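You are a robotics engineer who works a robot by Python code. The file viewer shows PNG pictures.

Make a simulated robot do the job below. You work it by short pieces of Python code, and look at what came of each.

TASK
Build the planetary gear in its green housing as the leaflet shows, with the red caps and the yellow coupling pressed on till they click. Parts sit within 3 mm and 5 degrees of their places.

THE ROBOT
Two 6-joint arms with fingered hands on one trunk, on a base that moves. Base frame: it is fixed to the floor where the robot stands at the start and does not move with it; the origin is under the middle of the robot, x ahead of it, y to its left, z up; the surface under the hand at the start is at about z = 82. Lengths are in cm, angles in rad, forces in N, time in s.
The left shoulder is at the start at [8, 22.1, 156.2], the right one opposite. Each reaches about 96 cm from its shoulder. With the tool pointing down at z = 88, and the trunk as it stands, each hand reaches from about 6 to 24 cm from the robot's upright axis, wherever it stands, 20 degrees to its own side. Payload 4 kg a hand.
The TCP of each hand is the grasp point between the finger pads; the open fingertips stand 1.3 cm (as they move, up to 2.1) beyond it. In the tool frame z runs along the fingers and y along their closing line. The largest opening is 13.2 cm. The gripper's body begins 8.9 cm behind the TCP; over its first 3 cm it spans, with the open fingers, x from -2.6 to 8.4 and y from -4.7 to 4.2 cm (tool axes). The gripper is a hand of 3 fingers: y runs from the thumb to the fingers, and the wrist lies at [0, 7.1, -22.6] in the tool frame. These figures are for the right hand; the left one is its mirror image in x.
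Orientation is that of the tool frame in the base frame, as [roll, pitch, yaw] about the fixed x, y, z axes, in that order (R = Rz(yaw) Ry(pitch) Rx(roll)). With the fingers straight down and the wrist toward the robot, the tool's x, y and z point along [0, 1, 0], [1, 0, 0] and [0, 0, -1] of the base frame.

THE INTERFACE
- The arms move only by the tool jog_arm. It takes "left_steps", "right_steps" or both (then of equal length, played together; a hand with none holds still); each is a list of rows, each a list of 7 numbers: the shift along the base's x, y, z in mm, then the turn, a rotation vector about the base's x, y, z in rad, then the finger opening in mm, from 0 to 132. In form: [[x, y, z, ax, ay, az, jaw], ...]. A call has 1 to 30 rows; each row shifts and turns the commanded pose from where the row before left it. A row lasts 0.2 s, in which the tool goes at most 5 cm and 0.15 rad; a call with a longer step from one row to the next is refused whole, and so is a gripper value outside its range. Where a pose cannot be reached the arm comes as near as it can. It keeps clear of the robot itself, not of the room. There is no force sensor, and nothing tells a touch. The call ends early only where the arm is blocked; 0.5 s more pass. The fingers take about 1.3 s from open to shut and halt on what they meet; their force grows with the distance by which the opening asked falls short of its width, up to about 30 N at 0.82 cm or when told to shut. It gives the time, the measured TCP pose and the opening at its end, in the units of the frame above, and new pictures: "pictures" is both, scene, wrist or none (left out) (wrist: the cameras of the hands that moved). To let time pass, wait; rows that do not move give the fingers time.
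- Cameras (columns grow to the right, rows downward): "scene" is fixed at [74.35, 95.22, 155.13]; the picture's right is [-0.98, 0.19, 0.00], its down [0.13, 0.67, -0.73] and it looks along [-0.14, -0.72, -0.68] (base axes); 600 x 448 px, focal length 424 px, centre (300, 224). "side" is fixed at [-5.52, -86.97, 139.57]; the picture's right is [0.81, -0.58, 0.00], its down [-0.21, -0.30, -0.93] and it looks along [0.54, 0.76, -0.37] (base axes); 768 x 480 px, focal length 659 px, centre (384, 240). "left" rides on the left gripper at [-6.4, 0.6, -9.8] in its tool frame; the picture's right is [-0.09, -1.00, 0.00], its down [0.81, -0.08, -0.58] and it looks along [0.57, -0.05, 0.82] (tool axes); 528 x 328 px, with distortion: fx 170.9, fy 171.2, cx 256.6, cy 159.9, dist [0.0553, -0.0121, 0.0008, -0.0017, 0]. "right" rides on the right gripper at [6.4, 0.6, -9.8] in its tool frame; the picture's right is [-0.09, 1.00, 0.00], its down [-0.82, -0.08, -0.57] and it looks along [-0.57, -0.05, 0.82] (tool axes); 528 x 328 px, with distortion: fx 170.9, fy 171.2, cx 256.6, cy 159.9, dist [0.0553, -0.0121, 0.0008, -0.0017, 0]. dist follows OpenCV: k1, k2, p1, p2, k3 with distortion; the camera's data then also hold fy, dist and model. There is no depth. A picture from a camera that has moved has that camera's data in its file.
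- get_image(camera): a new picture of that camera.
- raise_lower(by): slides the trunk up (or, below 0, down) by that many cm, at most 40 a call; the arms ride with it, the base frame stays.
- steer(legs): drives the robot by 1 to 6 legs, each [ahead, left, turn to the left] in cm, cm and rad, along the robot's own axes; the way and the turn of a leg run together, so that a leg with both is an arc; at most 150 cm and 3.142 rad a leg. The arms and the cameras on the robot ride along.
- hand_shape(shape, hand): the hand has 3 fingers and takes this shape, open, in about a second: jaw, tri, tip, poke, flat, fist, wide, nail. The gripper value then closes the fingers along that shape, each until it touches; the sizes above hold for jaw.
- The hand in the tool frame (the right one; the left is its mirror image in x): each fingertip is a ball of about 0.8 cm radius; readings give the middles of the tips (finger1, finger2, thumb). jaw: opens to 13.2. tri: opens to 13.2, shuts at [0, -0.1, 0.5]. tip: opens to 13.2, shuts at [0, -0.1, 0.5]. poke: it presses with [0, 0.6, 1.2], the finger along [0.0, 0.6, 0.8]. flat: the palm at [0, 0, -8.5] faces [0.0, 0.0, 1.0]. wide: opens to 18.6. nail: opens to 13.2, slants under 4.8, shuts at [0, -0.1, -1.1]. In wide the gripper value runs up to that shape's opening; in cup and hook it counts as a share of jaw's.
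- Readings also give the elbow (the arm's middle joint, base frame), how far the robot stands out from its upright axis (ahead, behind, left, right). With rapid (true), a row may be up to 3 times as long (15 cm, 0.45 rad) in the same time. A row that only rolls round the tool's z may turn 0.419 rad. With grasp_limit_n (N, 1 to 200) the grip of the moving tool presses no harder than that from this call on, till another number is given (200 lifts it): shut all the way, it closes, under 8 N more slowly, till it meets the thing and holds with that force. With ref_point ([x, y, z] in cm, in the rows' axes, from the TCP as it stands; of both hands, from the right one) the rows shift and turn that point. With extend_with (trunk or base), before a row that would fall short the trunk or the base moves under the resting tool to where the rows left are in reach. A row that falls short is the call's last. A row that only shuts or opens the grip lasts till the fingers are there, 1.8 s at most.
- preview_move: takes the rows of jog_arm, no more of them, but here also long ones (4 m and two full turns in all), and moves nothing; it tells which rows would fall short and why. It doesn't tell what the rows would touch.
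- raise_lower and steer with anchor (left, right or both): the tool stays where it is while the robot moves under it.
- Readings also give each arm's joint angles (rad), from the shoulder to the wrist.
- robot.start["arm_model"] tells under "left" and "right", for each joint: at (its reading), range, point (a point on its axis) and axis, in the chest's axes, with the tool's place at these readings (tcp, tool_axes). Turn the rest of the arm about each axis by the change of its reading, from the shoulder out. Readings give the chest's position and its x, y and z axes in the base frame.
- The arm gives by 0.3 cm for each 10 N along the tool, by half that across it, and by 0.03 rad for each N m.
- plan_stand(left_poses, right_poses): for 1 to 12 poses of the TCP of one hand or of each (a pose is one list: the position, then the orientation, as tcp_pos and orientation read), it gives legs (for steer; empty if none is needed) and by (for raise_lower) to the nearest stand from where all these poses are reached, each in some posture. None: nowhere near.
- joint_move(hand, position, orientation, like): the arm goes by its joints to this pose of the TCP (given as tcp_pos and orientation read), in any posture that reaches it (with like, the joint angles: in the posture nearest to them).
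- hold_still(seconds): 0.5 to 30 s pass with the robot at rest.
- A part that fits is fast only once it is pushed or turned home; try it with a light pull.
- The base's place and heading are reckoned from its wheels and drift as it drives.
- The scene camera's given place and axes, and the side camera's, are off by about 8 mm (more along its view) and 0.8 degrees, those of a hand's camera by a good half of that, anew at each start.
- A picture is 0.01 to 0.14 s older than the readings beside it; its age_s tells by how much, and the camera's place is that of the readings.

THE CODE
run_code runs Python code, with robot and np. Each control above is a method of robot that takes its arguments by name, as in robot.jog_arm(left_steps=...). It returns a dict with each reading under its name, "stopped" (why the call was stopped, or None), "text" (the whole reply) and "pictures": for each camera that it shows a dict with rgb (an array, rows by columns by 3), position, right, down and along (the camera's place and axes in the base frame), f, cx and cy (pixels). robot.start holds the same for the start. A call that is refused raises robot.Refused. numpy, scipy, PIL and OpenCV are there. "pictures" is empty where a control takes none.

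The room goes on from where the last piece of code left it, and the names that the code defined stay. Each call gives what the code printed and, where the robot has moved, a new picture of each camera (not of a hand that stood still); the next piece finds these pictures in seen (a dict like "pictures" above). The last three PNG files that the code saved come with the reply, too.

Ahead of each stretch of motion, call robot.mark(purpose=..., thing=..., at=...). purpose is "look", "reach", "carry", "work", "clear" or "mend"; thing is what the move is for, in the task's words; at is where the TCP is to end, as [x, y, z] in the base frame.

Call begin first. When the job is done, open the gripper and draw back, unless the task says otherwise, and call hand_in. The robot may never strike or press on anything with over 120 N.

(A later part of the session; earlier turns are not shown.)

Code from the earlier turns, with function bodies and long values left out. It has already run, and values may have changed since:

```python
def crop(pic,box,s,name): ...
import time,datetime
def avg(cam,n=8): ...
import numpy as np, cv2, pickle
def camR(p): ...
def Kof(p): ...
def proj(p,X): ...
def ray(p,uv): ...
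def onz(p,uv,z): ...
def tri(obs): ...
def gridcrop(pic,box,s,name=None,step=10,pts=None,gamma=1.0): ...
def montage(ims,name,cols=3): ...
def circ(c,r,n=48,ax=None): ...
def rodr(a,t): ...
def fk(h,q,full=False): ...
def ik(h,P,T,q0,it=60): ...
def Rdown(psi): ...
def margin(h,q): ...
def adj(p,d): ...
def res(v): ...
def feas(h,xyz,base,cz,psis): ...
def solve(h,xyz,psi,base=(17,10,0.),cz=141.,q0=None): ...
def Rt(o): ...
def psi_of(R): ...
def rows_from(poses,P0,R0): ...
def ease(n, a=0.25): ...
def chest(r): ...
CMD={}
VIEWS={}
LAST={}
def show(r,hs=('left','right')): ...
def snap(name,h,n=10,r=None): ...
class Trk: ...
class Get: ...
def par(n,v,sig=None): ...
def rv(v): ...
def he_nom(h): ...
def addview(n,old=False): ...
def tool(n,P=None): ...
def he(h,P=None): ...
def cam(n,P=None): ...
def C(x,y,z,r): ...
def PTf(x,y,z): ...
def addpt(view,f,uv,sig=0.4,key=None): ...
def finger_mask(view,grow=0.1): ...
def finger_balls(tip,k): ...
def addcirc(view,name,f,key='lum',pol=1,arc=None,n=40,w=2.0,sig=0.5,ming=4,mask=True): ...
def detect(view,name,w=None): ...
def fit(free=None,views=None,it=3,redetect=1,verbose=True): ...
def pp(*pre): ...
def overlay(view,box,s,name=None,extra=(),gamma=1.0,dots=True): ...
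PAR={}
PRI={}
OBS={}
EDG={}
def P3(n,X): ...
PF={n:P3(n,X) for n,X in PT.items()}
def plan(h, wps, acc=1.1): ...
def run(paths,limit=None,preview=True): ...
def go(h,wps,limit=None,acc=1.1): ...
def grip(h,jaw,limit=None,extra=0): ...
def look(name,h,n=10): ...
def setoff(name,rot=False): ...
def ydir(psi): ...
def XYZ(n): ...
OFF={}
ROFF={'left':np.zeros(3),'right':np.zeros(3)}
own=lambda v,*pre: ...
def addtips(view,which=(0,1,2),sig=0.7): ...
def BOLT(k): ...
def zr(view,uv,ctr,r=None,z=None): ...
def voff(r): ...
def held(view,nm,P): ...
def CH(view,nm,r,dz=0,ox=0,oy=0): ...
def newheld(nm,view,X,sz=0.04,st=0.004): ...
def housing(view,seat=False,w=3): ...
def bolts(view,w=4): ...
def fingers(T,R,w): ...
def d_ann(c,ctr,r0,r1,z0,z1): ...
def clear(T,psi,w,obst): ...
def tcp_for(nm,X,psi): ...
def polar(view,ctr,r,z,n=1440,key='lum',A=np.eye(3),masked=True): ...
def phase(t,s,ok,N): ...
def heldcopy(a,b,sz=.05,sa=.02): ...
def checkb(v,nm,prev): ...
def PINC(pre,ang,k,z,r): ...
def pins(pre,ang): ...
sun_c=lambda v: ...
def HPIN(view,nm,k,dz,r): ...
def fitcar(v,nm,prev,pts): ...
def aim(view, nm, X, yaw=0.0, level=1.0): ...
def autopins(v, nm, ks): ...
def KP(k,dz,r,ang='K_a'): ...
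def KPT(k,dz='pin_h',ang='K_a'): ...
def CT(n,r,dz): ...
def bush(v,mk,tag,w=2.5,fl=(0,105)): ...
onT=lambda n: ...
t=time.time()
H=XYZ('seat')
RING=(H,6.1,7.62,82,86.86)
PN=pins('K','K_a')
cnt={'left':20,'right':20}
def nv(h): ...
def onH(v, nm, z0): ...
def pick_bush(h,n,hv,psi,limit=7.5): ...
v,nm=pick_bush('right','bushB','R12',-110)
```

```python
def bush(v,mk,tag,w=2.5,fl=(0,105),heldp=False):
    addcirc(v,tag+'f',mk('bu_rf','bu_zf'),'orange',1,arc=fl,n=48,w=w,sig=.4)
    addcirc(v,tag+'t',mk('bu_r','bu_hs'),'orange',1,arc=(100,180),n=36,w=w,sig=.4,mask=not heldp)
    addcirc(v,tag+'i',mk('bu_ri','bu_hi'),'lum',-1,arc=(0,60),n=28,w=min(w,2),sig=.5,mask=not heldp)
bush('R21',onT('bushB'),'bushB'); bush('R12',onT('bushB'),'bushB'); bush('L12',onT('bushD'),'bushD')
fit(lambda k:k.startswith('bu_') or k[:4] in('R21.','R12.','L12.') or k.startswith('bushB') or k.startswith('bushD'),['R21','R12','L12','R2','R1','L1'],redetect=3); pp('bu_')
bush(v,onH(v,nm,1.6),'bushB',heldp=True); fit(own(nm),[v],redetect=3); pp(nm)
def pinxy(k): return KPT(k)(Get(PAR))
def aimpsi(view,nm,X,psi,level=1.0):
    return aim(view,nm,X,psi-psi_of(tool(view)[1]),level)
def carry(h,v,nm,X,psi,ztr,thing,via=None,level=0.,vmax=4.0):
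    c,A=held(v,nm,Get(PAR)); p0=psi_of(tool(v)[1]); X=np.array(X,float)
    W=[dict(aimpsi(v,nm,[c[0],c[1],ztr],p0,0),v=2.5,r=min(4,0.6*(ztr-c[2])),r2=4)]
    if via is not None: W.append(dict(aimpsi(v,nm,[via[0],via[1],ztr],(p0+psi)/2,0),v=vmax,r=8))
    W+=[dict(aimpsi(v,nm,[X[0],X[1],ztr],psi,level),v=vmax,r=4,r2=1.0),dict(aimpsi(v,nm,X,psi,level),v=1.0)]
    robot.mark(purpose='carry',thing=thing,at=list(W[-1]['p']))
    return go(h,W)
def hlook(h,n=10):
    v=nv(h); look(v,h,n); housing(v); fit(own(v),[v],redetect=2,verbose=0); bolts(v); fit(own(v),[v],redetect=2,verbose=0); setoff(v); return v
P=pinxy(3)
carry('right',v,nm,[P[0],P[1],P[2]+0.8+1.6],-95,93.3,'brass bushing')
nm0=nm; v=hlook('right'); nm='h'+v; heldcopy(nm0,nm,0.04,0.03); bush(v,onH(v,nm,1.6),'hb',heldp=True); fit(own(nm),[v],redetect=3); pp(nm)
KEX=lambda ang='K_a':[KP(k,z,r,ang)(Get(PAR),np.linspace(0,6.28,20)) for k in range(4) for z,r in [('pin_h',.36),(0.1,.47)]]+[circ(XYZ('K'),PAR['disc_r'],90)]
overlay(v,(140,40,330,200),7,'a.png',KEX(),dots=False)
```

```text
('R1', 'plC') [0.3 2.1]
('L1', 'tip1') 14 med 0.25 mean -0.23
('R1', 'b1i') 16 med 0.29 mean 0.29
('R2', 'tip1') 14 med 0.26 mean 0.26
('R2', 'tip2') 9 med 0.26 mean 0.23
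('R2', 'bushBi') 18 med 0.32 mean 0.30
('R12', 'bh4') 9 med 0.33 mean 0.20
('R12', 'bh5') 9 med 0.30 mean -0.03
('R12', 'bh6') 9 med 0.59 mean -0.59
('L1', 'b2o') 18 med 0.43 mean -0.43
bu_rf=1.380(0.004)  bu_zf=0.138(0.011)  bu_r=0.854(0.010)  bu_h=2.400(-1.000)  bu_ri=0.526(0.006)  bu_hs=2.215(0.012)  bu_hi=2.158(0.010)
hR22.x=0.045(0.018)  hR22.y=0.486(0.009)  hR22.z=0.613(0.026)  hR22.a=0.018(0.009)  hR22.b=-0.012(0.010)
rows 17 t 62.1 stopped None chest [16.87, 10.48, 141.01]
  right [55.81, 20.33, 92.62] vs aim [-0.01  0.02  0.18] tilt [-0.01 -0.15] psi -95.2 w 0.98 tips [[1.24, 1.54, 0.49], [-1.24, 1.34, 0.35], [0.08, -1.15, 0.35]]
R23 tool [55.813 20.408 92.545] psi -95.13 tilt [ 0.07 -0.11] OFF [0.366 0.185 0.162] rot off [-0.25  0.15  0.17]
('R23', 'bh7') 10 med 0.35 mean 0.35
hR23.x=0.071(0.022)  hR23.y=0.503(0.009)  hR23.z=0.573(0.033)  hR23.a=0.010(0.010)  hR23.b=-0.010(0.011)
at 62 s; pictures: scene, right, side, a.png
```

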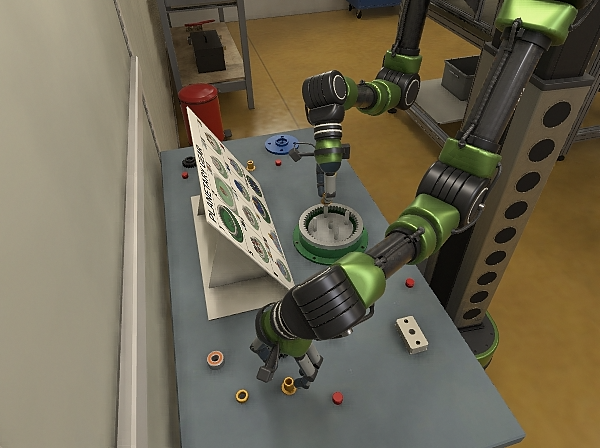

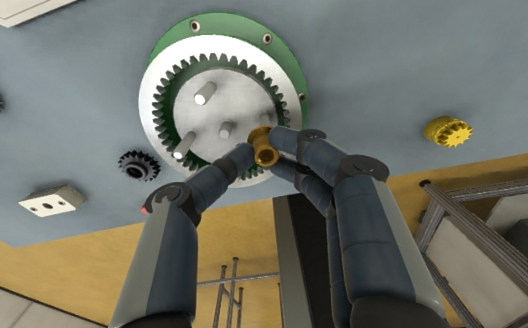

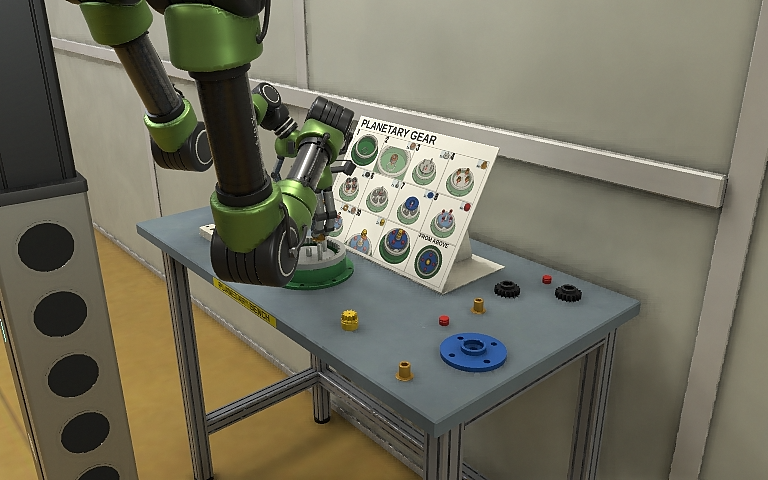

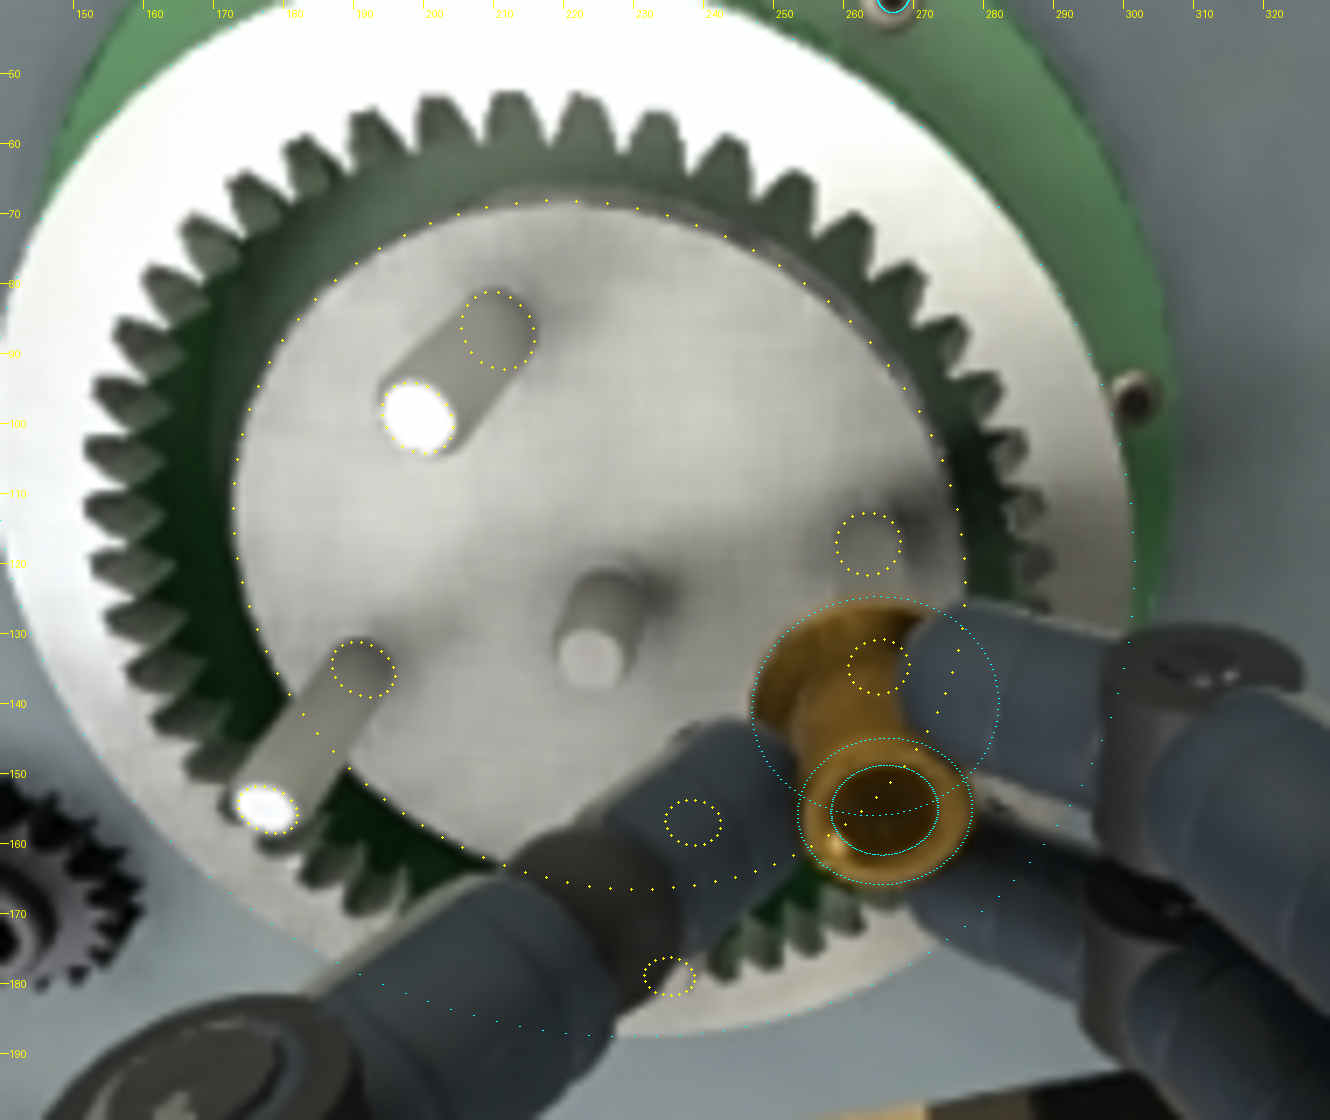

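```python
par('stub_h',1.72); par('stub_rt',0.46)
def KS(P,t): return np.c_[P['K.x']+P['stub_rt']*np.cos(t),P['K.y']+P['stub_rt']*np.sin(t),P['K.z']+P['stub_h']+0*t]
def seeK(v,ks,ang='K_a',disc=True,stub=True):
    for k in ks: addcirc(v,'pt%d'%k,KP(k,'pin_h','pin_rt',ang),'lum',1,n=16,w=1.6,ming=5,sig=0.4)
    if disc: addcirc(v,'disc',C('K.x','K.y','K.z','disc_r'),'lum',1,n=64,w=1.6,arc=(50,180))
    if stub: addcirc(v,'stub',KS,'lum',1,n=16,w=1.6,ming=5)
seeK(v,[0,1]); fit(own(v,'K','stub_','pin_rt','pin_h'),[v,'L11'],redetect=3); pp('K','stub_','pin_'); setoff(v)
def foot(v,nm,z0): c,A=held(v,nm,Get(PAR)); return c-z0*A[:,2]
f=foot(v,nm,1.6); print('foot - pin',f-pinxy(3),'tilt',np.degrees(held(v,nm,Get(PAR))[1][:2,2]))
overlay(v,(160,70,300,185),8,'a.png')
```

```text
('L11', 'bh1') 10 med 0.55 mean 0.55
('R23', 'bh7') 10 med 0.34 mean 0.34
pin_R=4.014(0.010)  pin_z=88.973(0.044)  pin_rt=0.355(0.006)  pin_r=0.500(-1.000)  stub_r=0.600(-1.000)  stub_rt=0.439(0.013)  pin_h=4.012(0.029)  K.x=55.508(0.008)  K.y=23.828(0.008)  K.z=85.423(0.021)  K_a=0.074(0.003)  stub_h=1.756(0.044)
R23 tool [55.808 20.403 92.546] psi -95.12 tilt [ 0.11 -0.08] OFF [0.361 0.179 0.163] rot off [-0.23  0.11  0.18]
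foot - pin [0.019 0.086 0.939] tilt [ 0.43  -0.563]
at 62 s; pictures: a.png
```

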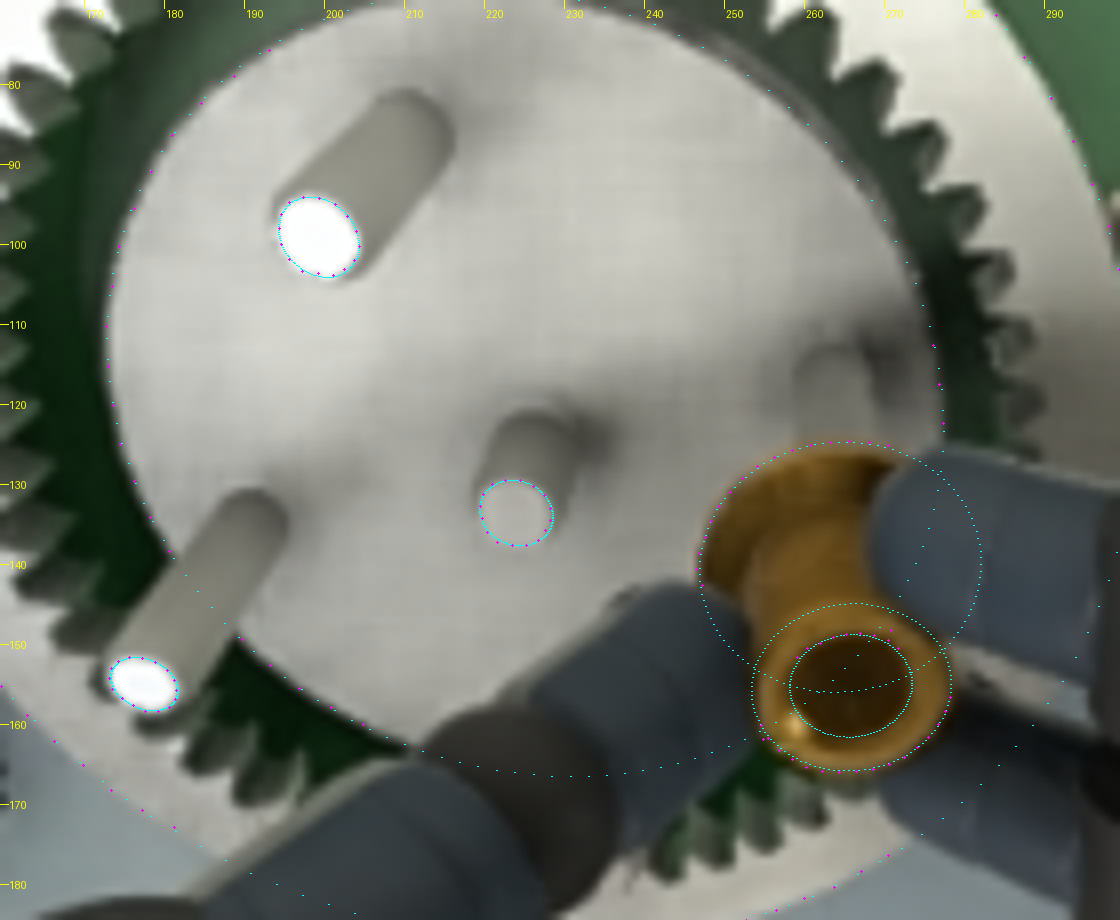

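```python
def insert(h,v,nm,z0,xy,z1,z2,v1=0.6,v2=0.8,level=0.,yaw=0.):
    c,A=held(v,nm,Get(PAR)); f=c-z0*A[:,2]; d=(c-f)*[1,1,0]*(1-level)
    W=[dict(aim(v,nm,np.array([xy[0],xy[1],z+z0])+d,yaw,level),v=s) for z,s in ((z1,v1),(z2,v2))]
    r=go(h,W); return np.array(r[h+'_tcp_pos'])-W[-1]['p']
e=insert('right',v,nm,1.6,pinxy(3),pinxy(3)[2]+0.25,86.2)
nm0=nm; v=hlook('right',6); nm='h'+v; heldcopy(nm0,nm,0.1,0.05); bush(v,onH(v,nm,1.6),'hb',heldp=True); fit(own(nm),[v],redetect=3,verbose=0); pp(nm); print(foot(v,nm,1.6)-pinxy(3))
overlay(v,(160,70,320,195),7,'a.png')
```

```text
rows 6 t 63.8 stopped None chest [16.87, 10.49, 141.01]
  right [55.89, 20.2, 88.2] vs aim [ 0.1  -0.12 -0.17] tilt [-0.   -0.03] psi -95.2 w 0.99 tips [[1.24, 1.54, 0.49], [-1.24, 1.34, 0.35], [0.08, -1.15, 0.35]]
R24 tool [55.857 20.313 88.303] psi -95.15 tilt [ 0.06 -0.08] OFF [0.429 0.176 0.093] rot off [-0.22  0.16  0.15]
hR24.x=0.122(0.056)  hR24.y=0.507(0.011)  hR24.z=0.476(0.076)  hR24.a=0.014(0.012)  hR24.b=-0.012(0.028)
[ 0.115 -0.006 -3.206]
at 64 s; pictures: scene, right, side, a.png
```

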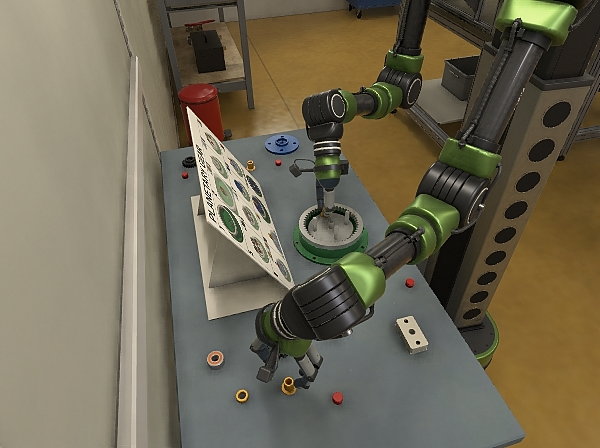

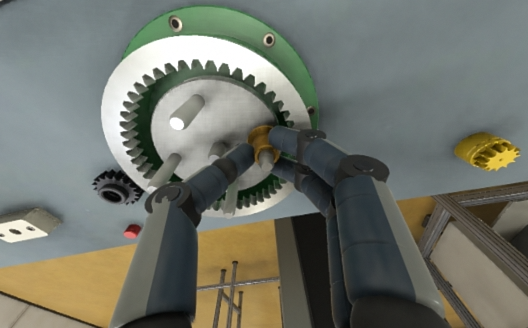

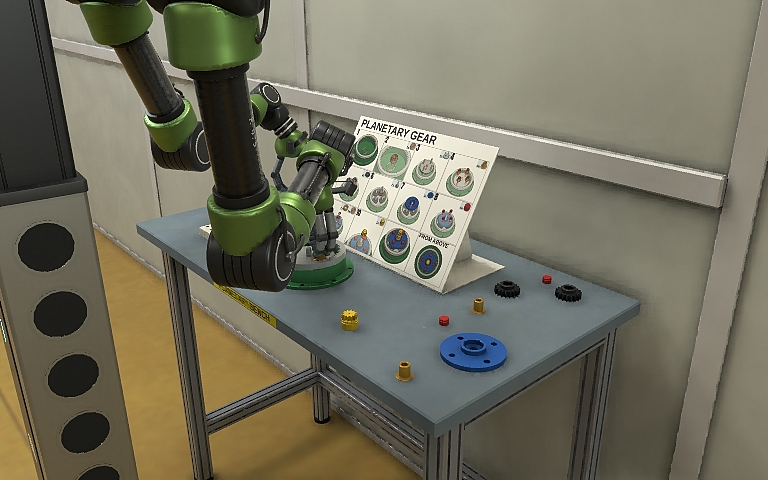

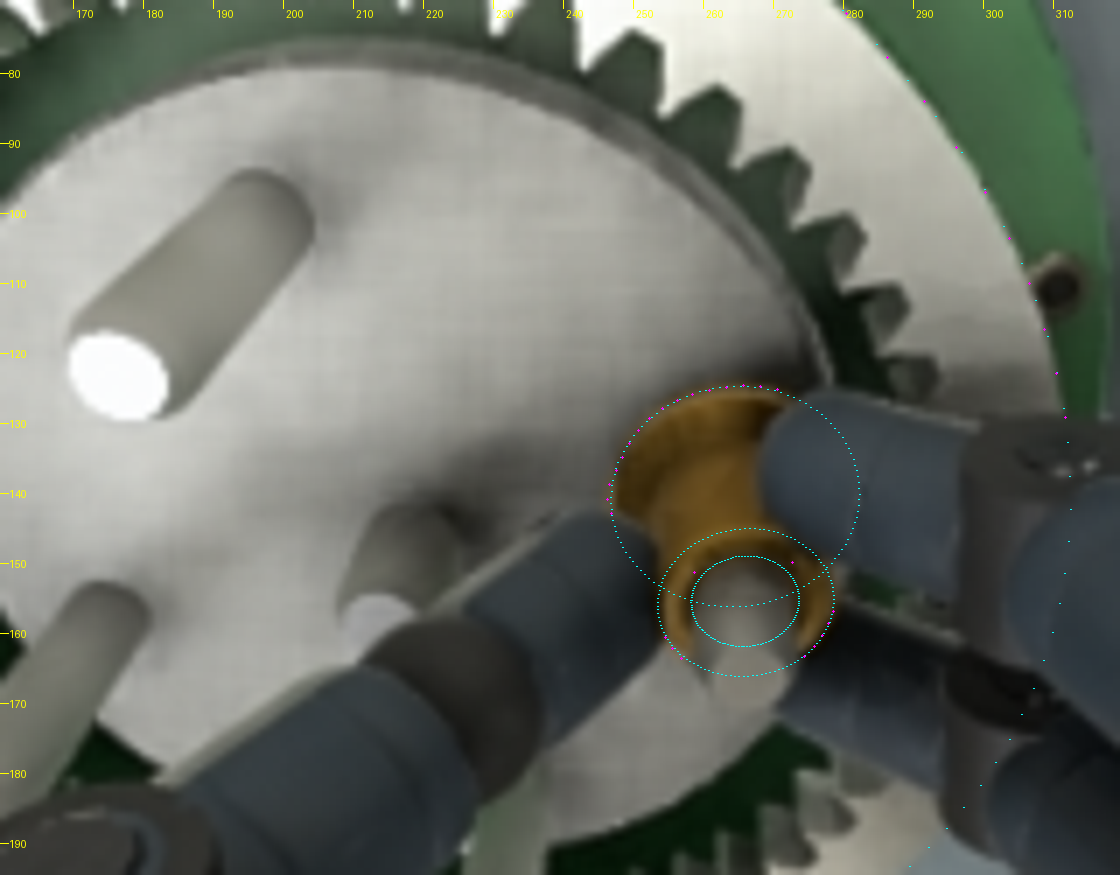

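```python
def leave(h,jaw,ztr,tg,psi,jaw2,thing,via=None,opened=False,vup=2.0,vmax=4.2):
    robot.mark(purpose='clear',thing=thing,at=list(map(float,tg)))
    P,R,j=CMD[h]; t0=P+OFF[h]; pre=[] if opened else [(P,R,jaw)]
    save=CMD[h]; CMD[h]=[P,R,jaw]
    W=[dict(p=[t0[0],t0[1],ztr],v=vup,r=1.8,r2=4)]
    if via is not None: W.append(dict(p=[via[0],via[1],max(ztr,via[2])],psi=(psi+psi_of(R))/2,jaw=(jaw+jaw2)/2,v=vmax,r=8))
    W+=[dict(p=[tg[0],tg[1],max(ztr,tg[2]+1.0)],psi=psi,jaw=jaw2,v=vmax,r=4),dict(p=tg,v=2)]
    rest=plan(h,W); CMD[h]=save
    return run({h:pre+rest})
def voffb(): return 0.42
b=XYZ('bushA'); tg=np.array([b[0],b[1],87.8])-0.42*ydir(-120)
leave('right',23,93.2,tg,-120,36,'brass bushing'); vA=nv('right'); look(vA,'right')
def pick_bush(h,n,hv,psi,limit=7.5):
    bush(hv,onT(n),n,4); PRI.pop(n+'.x',None); fit(own(hv,n+'.'),[x for x in VIEWS if (x,n+'f') in OBS],redetect=3,verbose=0)
    setoff(hv); g=np.array([PAR[n+'.x'],PAR[n+'.y'],84.12])-0.42*ydir(psi); print(g)
    if len(OBS[(hv,n+'f')]['uv'])<15 or np.abs((tool(hv)[0]-g)[:2]).max()>0.6: print('CHECK'); return hv,None
    robot.mark(purpose='reach',thing='brass bushing',at=list(g))
    go(h,[dict(p=g+[0,0,2.6],psi=psi,v=1.2),dict(p=g,v=0.9)])
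    v=nv(h); look(v,h,5); bush(v,onT(n),n,3.5); fit(own(v),[v],redetect=3); setoff(v); e=tool(v)[0]-g; print('miss',e)
    if len(OBS[(v,n+'f')]['uv'])<15 or np.abs(e).max()>0.25: print('CHECK'); return v,None
    grip(h,0,limit=limit)
    v2=nv(h); look(v2,h)
    for i in range(3): PAR['%s.t%d'%(v2,i)]=(tool(v)[0]-VIEWS[v2]['T0'][0])[i]
    nm='h'+v2; newheld(nm,v2,[PAR[n+'.x'],PAR[n+'.y'],PAR['tab']+1.6],0.03,0.02)
    bush(v2,onH(v2,nm,1.6),'hb',3.0,heldp=True); fit(own(nm),[v2],redetect=3); pp(nm)
    montage([overlay(x,(215,115,295,185),8) for x in (v,v2)],'a.png',2)
    return v2,nm
ROFF['left']=np.radians([0.1,0.05,0.05])
vL=nv('left'); LAST['r']; look(vL,'left')
v,nm=pick_bush('left','bushD',vL,145)
```

```text
rows 20 t 69.2 stopped None chest [16.88, 10.27, 141.2]
  right [47.63, -18.34, 87.79] vs aim [-0.19  0.06 -0.01] tilt [ 0.21 -0.09] psi -119.9 w 3.32 tips [[1.25, 2.65, 0.61], [-1.23, 2.51, 0.54], [-0.05, -2.67, 0.4]]
L21 tool [72.113 59.366 87.768] psi 145.02 tilt [-0.08  0.04] OFF [0.199 0.094 0.068] rot off [0.12 0.03 0.1 ]
[72.321 59.374 84.12 ]
rows 5 t 70.6 stopped None chest [16.87, 10.27, 141.2]
  left [72.55, 59.47, 84.13] vs aim [0.23 0.1  0.01] tilt [ 0.18 -0.2 ] psi 145.1 w 3.45 tips [[-1.26, 2.62, 0.64], [1.19, 2.57, 0.62], [0.01, -2.78, 0.33]]
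L22 tool [72.404 59.475 84.06 ] psi 145.04 tilt [ 0.19 -0.2 ] OFF [0.282 0.194 0.008] rot off [-0.1  -0.14  0.09]
miss [ 0.083  0.1   -0.06 ]
rows 1 t 72.4 stopped None chest [16.87, 10.27, 141.19]
  left [72.55, 59.47, 84.12] vs aim [ 0.15 -0.    0.06] tilt [ 0.18 -0.2 ] psi 145.1 w 0.74 tips [[-1.22, 1.1, 0.5], [1.19, 1.22, 0.64], [0.0, -1.51, 0.38]]
hL23.x=0.088(0.019)  hL23.y=0.181(0.009)  hL23.z=0.529(0.026)  hL23.a=0.019(0.010)  hL23.b=-0.013(0.010)
at 72 s; pictures: scene, right, left, side, a.png
```

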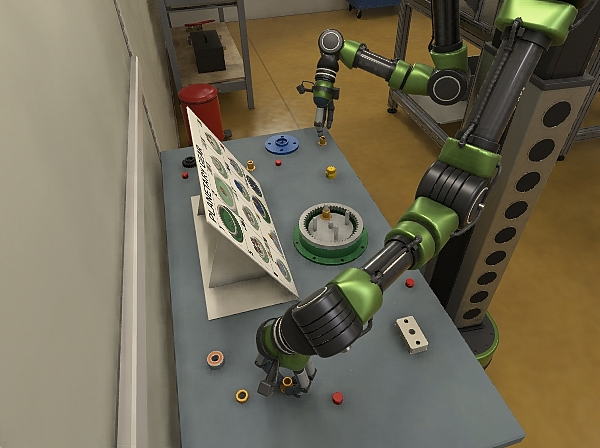

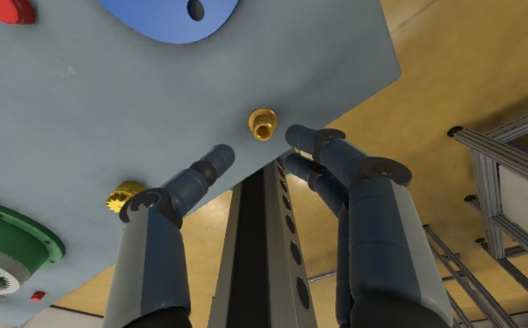

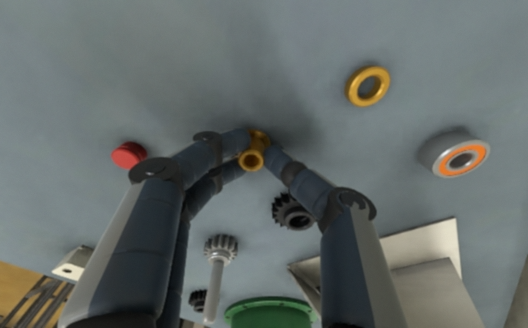

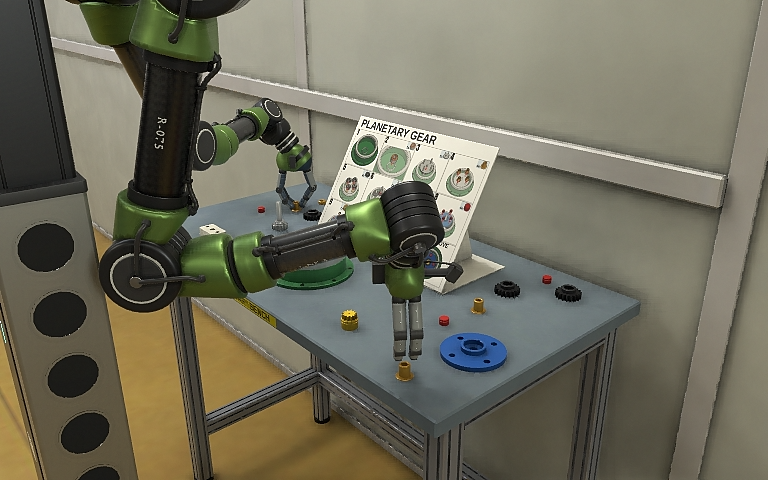

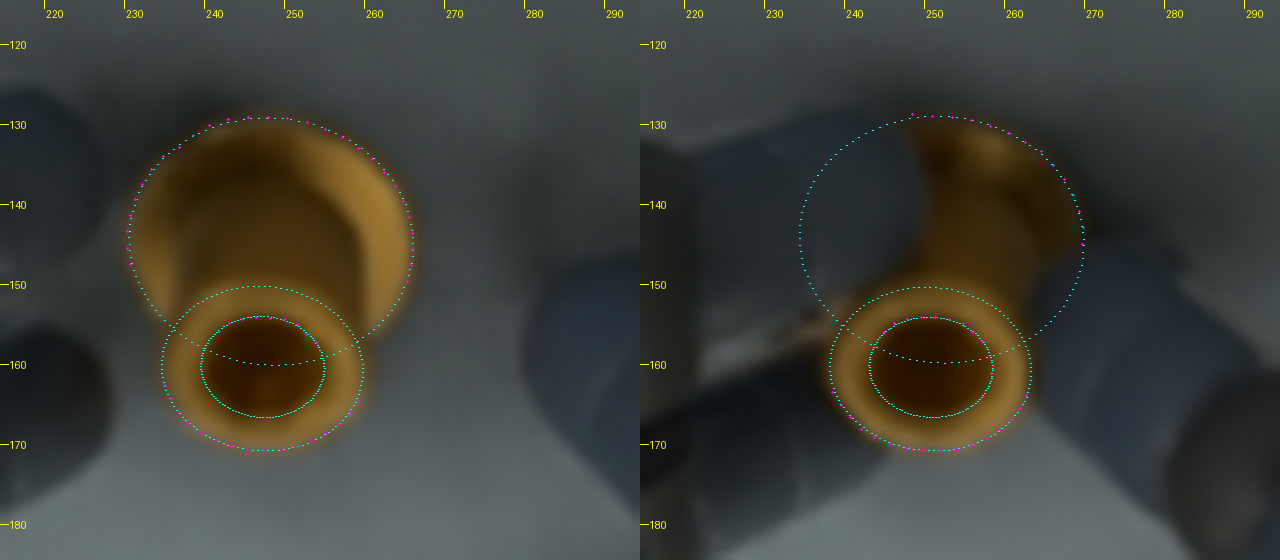

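```python
P=pinxy(1)
carry('left',v,nm,[P[0],P[1],P[2]+0.8+1.6],135,93.5,'brass bushing')
nm0=nm; v=hlook('left'); nm='h'+v; heldcopy(nm0,nm,0.03,0.03); bush(v,onH(v,nm,1.6),'hb',heldp=True); fit(own(nm),[v],redetect=3,verbose=0); pp(nm)
print(foot(v,nm,1.6)-pinxy(1))
overlay(v,(190,60,370,210),7,'a.png',KEX(),dots=False)
```

```text
rows 19 t 77.5 stopped None chest [16.77, 10.23, 141.04]
  left [55.55, 27.72, 92.37] vs aim [ 0.15 -0.05  0.  ] tilt [-0.02 -0.39] psi 135.1 w 0.81 tips [[-1.22, 1.1, 0.5], [1.19, 1.22, 0.64], [0.0, -1.31, 0.33]]
L24 tool [55.48  27.751 92.32 ] psi 135.11 tilt [-0.01 -0.35] OFF [ 0.361  0.178 -0.036] rot off [-0.25  0.04  0.2 ]
hL24.x=0.070(0.019)  hL24.y=0.198(0.009)  hL24.z=0.507(0.026)  hL24.a=0.022(0.011)  hL24.b=-0.042(0.012)
[0.149 0.02  0.78 ]
at 77 s; pictures: scene, left, side, a.png
```

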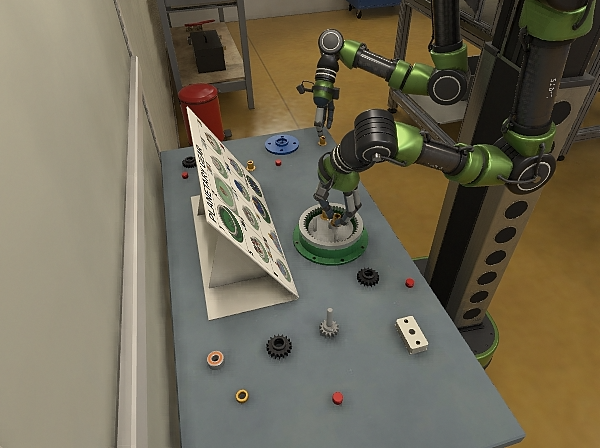

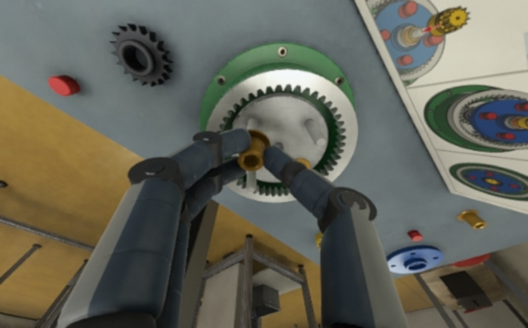

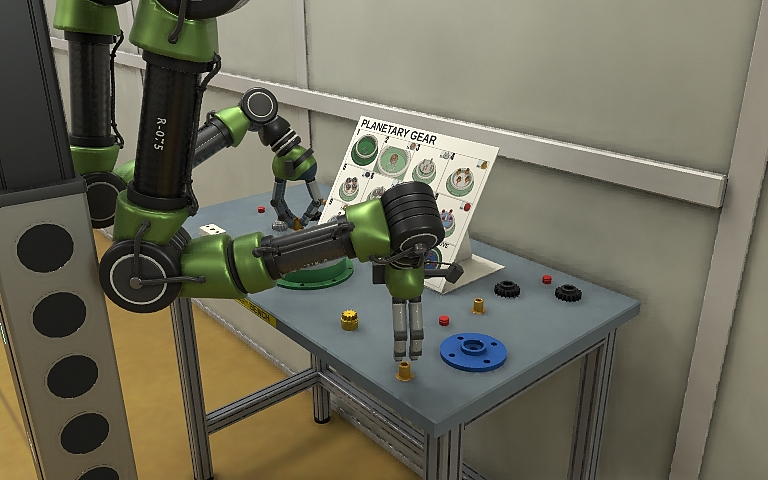

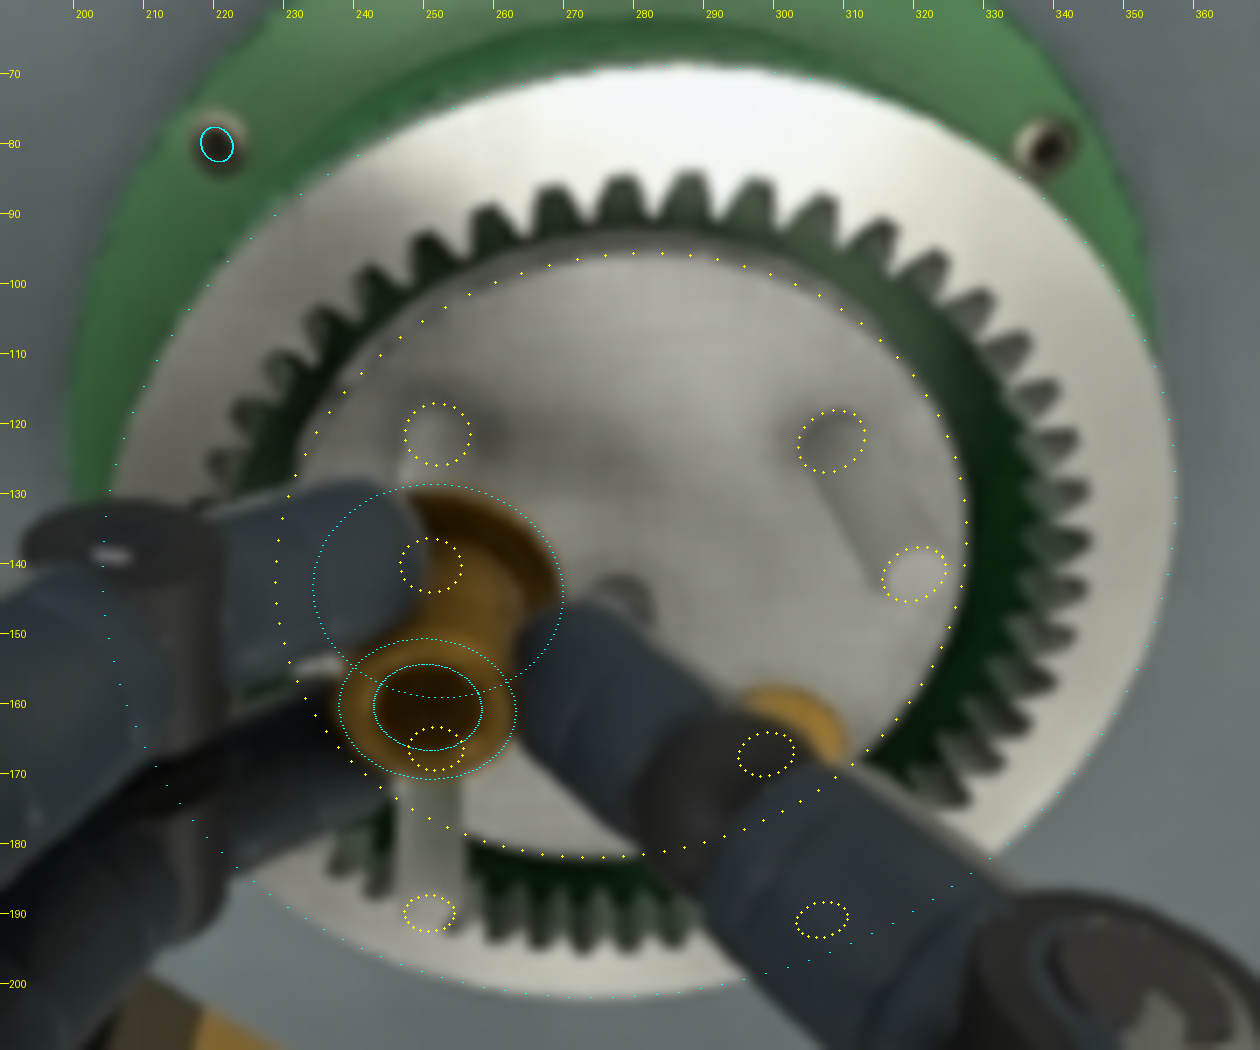

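```python
for k in 'xyzab': PAR[nm+'.'+k]=(PAR[nm+'.'+k]+PAR[nm0+'.'+k])/2
print(foot(v,nm,1.6)-pinxy(1))
e=insert('left',v,nm,1.6,pinxy(1),pinxy(1)[2]+0.25,86.3)
v=hlook('left',6)
gridcrop(VIEWS[v],(190,80,370,220),6,'a.png')
```

```text
[ 0.132 -0.007  0.768]
rows 6 t 79.2 stopped None chest [16.76, 10.23, 141.04]
  left [55.34, 27.7, 88.49] vs aim [-0.01 -0.06  0.07] tilt [-0.02 -0.39] psi 135.1 w 0.81 tips [[-1.22, 1.1, 0.5], [1.19, 1.22, 0.64], [0.0, -1.31, 0.33]]
L25 tool [55.294 27.802 88.51 ] psi 135.15 tilt [-0.08 -0.3 ] OFF [0.307 0.222 0.055] rot off [-0.19  0.12  0.23]
at 79 s; pictures: scene, left, side, a.png
```

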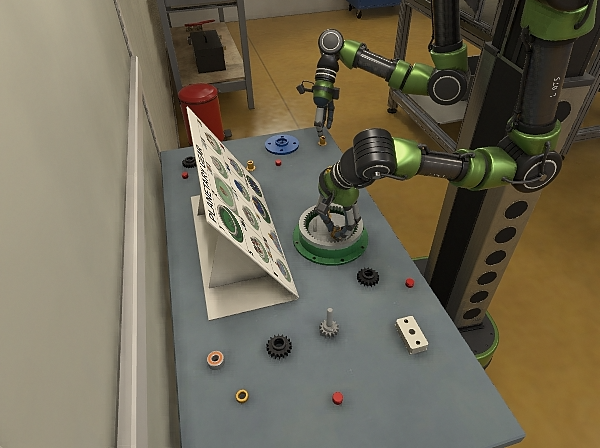

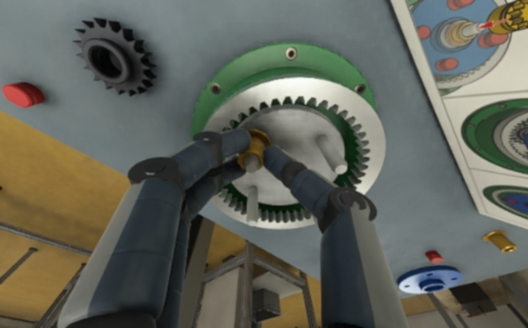

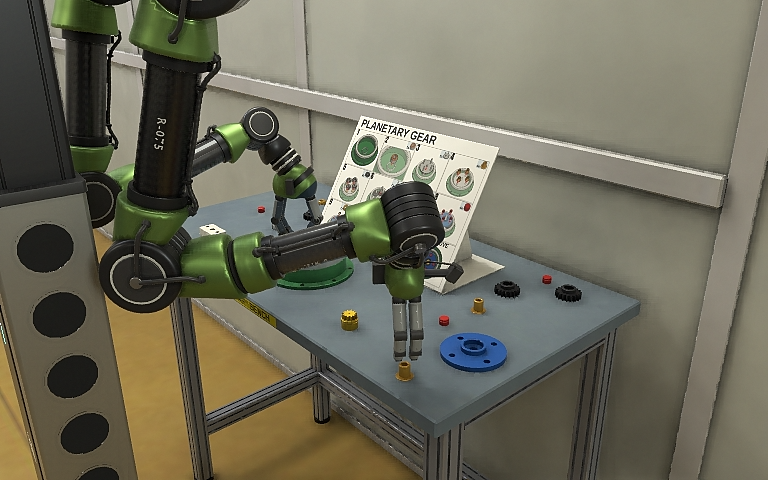

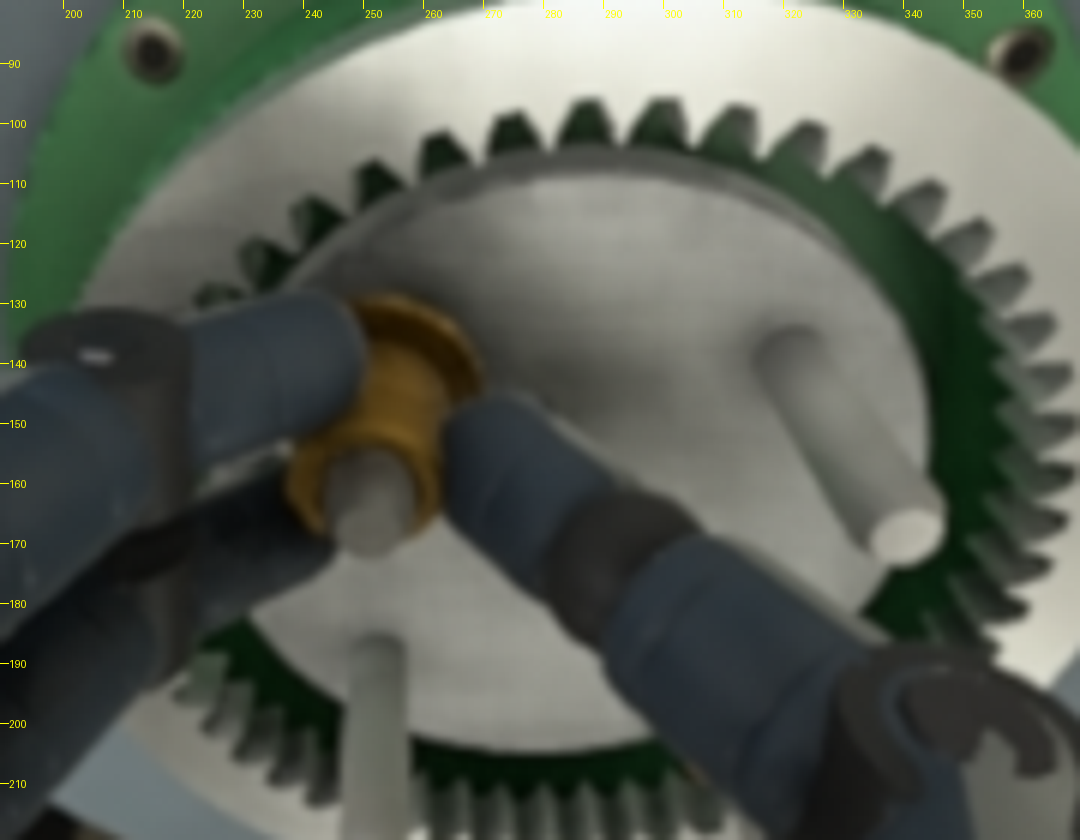

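```python
montage([gridcrop(VIEWS[n],b,s,gamma=.5) for n,b,s in [('L25',(65,10,165,105),6.5),('L24',(100,15,185,95),7.6),('R6',(85,160,165,220),8),('L22',(260,175,335,240),8.6)]],'a.png',2)
```

```text
at 79 s; pictures: a.png
```

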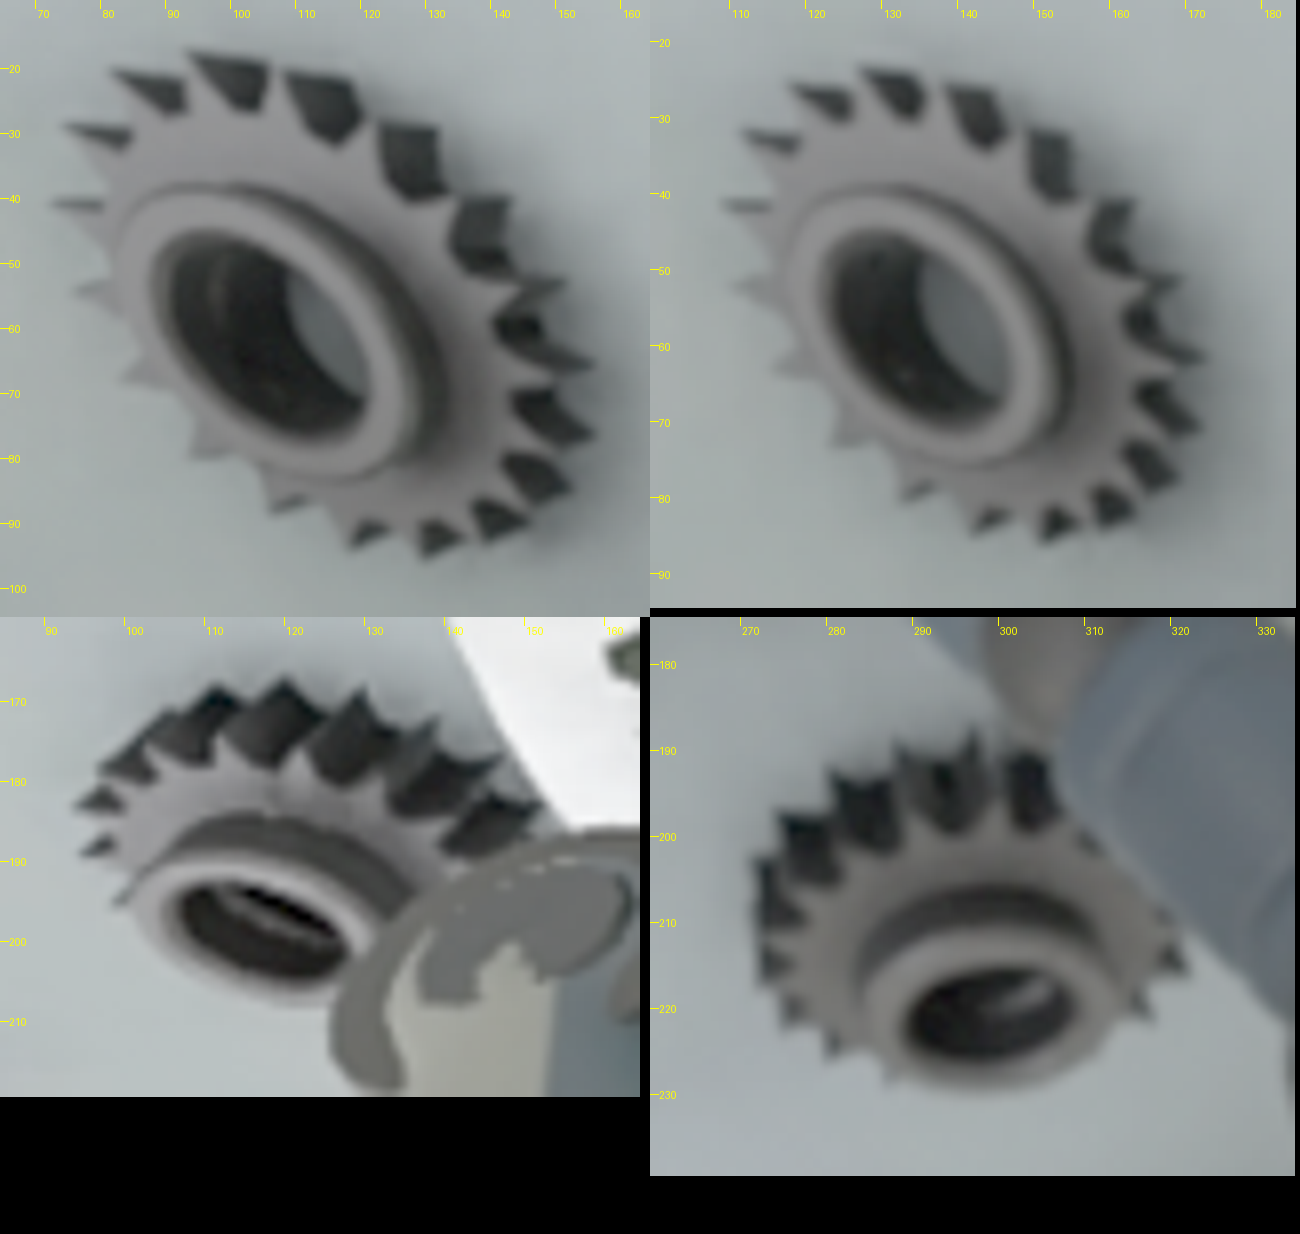

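```python
par('pl_h',2.0); par('pl_ri',0.98); par('pl_rh',1.4); par('pl_g',1.2); par('pl_rf',1.45)
def planet(v,mk,tag,w=2.5,heldp=False,side=True):
    addcirc(v,tag+'i',mk('pl_ri','pl_h'),'lum',-1,n=28,w=w,sig=.4,ming=2,mask=not heldp)
    if side:
        addcirc(v,tag+'h',mk('pl_rh','pl_h'),'lum',1,arc=(0,60),n=36,w=min(w,1.6),sig=.4,ming=2,mask=not heldp)
        addcirc(v,tag+'g',mk('pl_rf','pl_g'),'lum',-1,arc=(0,45),n=36,w=min(w,1.6),sig=.4,ming=2)
for k in [k for k in OBS if k[1] in('plC','plD')]: OBS[k]['c']=0.5
VS=['L25','L24','L11','L8','R6','R7','R23']
for x in VS: planet(x,onT('plC'),'plC',3,side=False)
planet('L22',onT('plD'),'plD',3,side=False); planet('L1',onT('plD'),'plD',2,side=False)
fr=lambda k:k.startswith('pl_') or k.startswith('plC') or k.startswith('plD')
fit(fr,VS+['L22','L1'],redetect=3,verbose=0)
for x in ['L25','R6','R7']: planet(x,onT('plC'),'plC',2)
planet('L22',onT('plD'),'plD',2)
fit(fr,VS+['L22','L1'],redetect=3,verbose=0); pp('pl')
def gear(c,z,ph,N,rt,rr,A=np.eye(3)):
    a=np.radians(ph)+np.arange(N)*2*np.pi/N; b=a+np.pi/N
    return np.array([c[0],c[1],z])+np.r_[np.c_[rt*np.cos(a),rt*np.sin(a),0*a],np.c_[rr*np.cos(b),rr*np.sin(b),0*a]]@A.T
for x,n in [('L25','plC'),('L24','plC'),('R6','plC'),('L22','plD')]:
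    t,s,ok=polar(x,XYZ(n),2.15,PAR['tab']+PAR['pl_g'],720); print(x,[(N,round(phase(t,s,ok,N)[0],1),round(phase(t,s,ok,N)[1],1)) for N in range(16,21)])
t,s,ok=polar('L25',XYZ('plC'),2.15,PAR['tab']+PAR['pl_g'],720); ph=phase(t,s,ok,18)[0]
montage([overlay(n,b,s,None,[gear(XYZ(p),PAR['tab']+z,ph,18,2.45,1.95) for z in (0,PAR['pl_g'])] if p=='plC' else [],gamma=.5) for n,b,s,p in [('L25',(65,10,165,105),6.5,'plC'),('L24',(100,15,185,95),7.6,'plC'),('R6',(85,160,165,220),8,'plC'),('L22',(260,175,335,240),8.6,'plD')]],'a.png',2)
```

```text
plB.x=89.336(0.161)  plB.y=-16.123(0.166)  plB.z=83.844(0.145)  plC.x=50.541(0.007)  plC.y=38.305(0.006)  plC.z=83.839(0.144)  plD.x=72.515(0.012)  plD.y=51.344(0.014)  plD.z=83.683(0.091)  pl_h=2.038(0.008)  pl_ri=0.997(0.003)  pl_rh=1.320(0.008)  pl_g=1.280(0.023)  pl_rf=1.360(0.023)
L25 [(16, np.float64(7.1), np.float64(6.5)), (17, np.float64(-6.8), np.float64(8.4)), (18, np.float64(-8.2), np.float64(7.2)), (19, np.float64(-8.7), np.float64(4.1)), (20, np.float64(8.8), np.float64(1.1))]
L24 [(16, np.float64(7.1), np.float64(6.5)), (17, np.float64(-6.8), np.float64(7.0)), (18, np.float64(-8.2), np.float64(6.1)), (19, np.float64(-9.0), np.float64(3.7)), (20, np.float64(-8.6), np.float64(1.1))]
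R6 [(16, np.float64(8.0), np.float64(3.2)), (17, np.float64(-9.2), np.float64(6.5)), (18, np.float64(-7.3), np.float64(10.2)), (19, np.float64(-7.8), np.float64(7.0)), (20, np.float64(-8.6), np.float64(5.1))]
L22 [(16, np.float64(4.7), np.float64(3.9)), (17, np.float64(-2.3), np.float64(4.2)), (18, np.float64(3.0), np.float64(3.7)), (19, np.float64(-8.3), np.float64(1.5)), (20, np.float64(-6.3), np.float64(2.9))]
at 79 s; pictures: a.png
```

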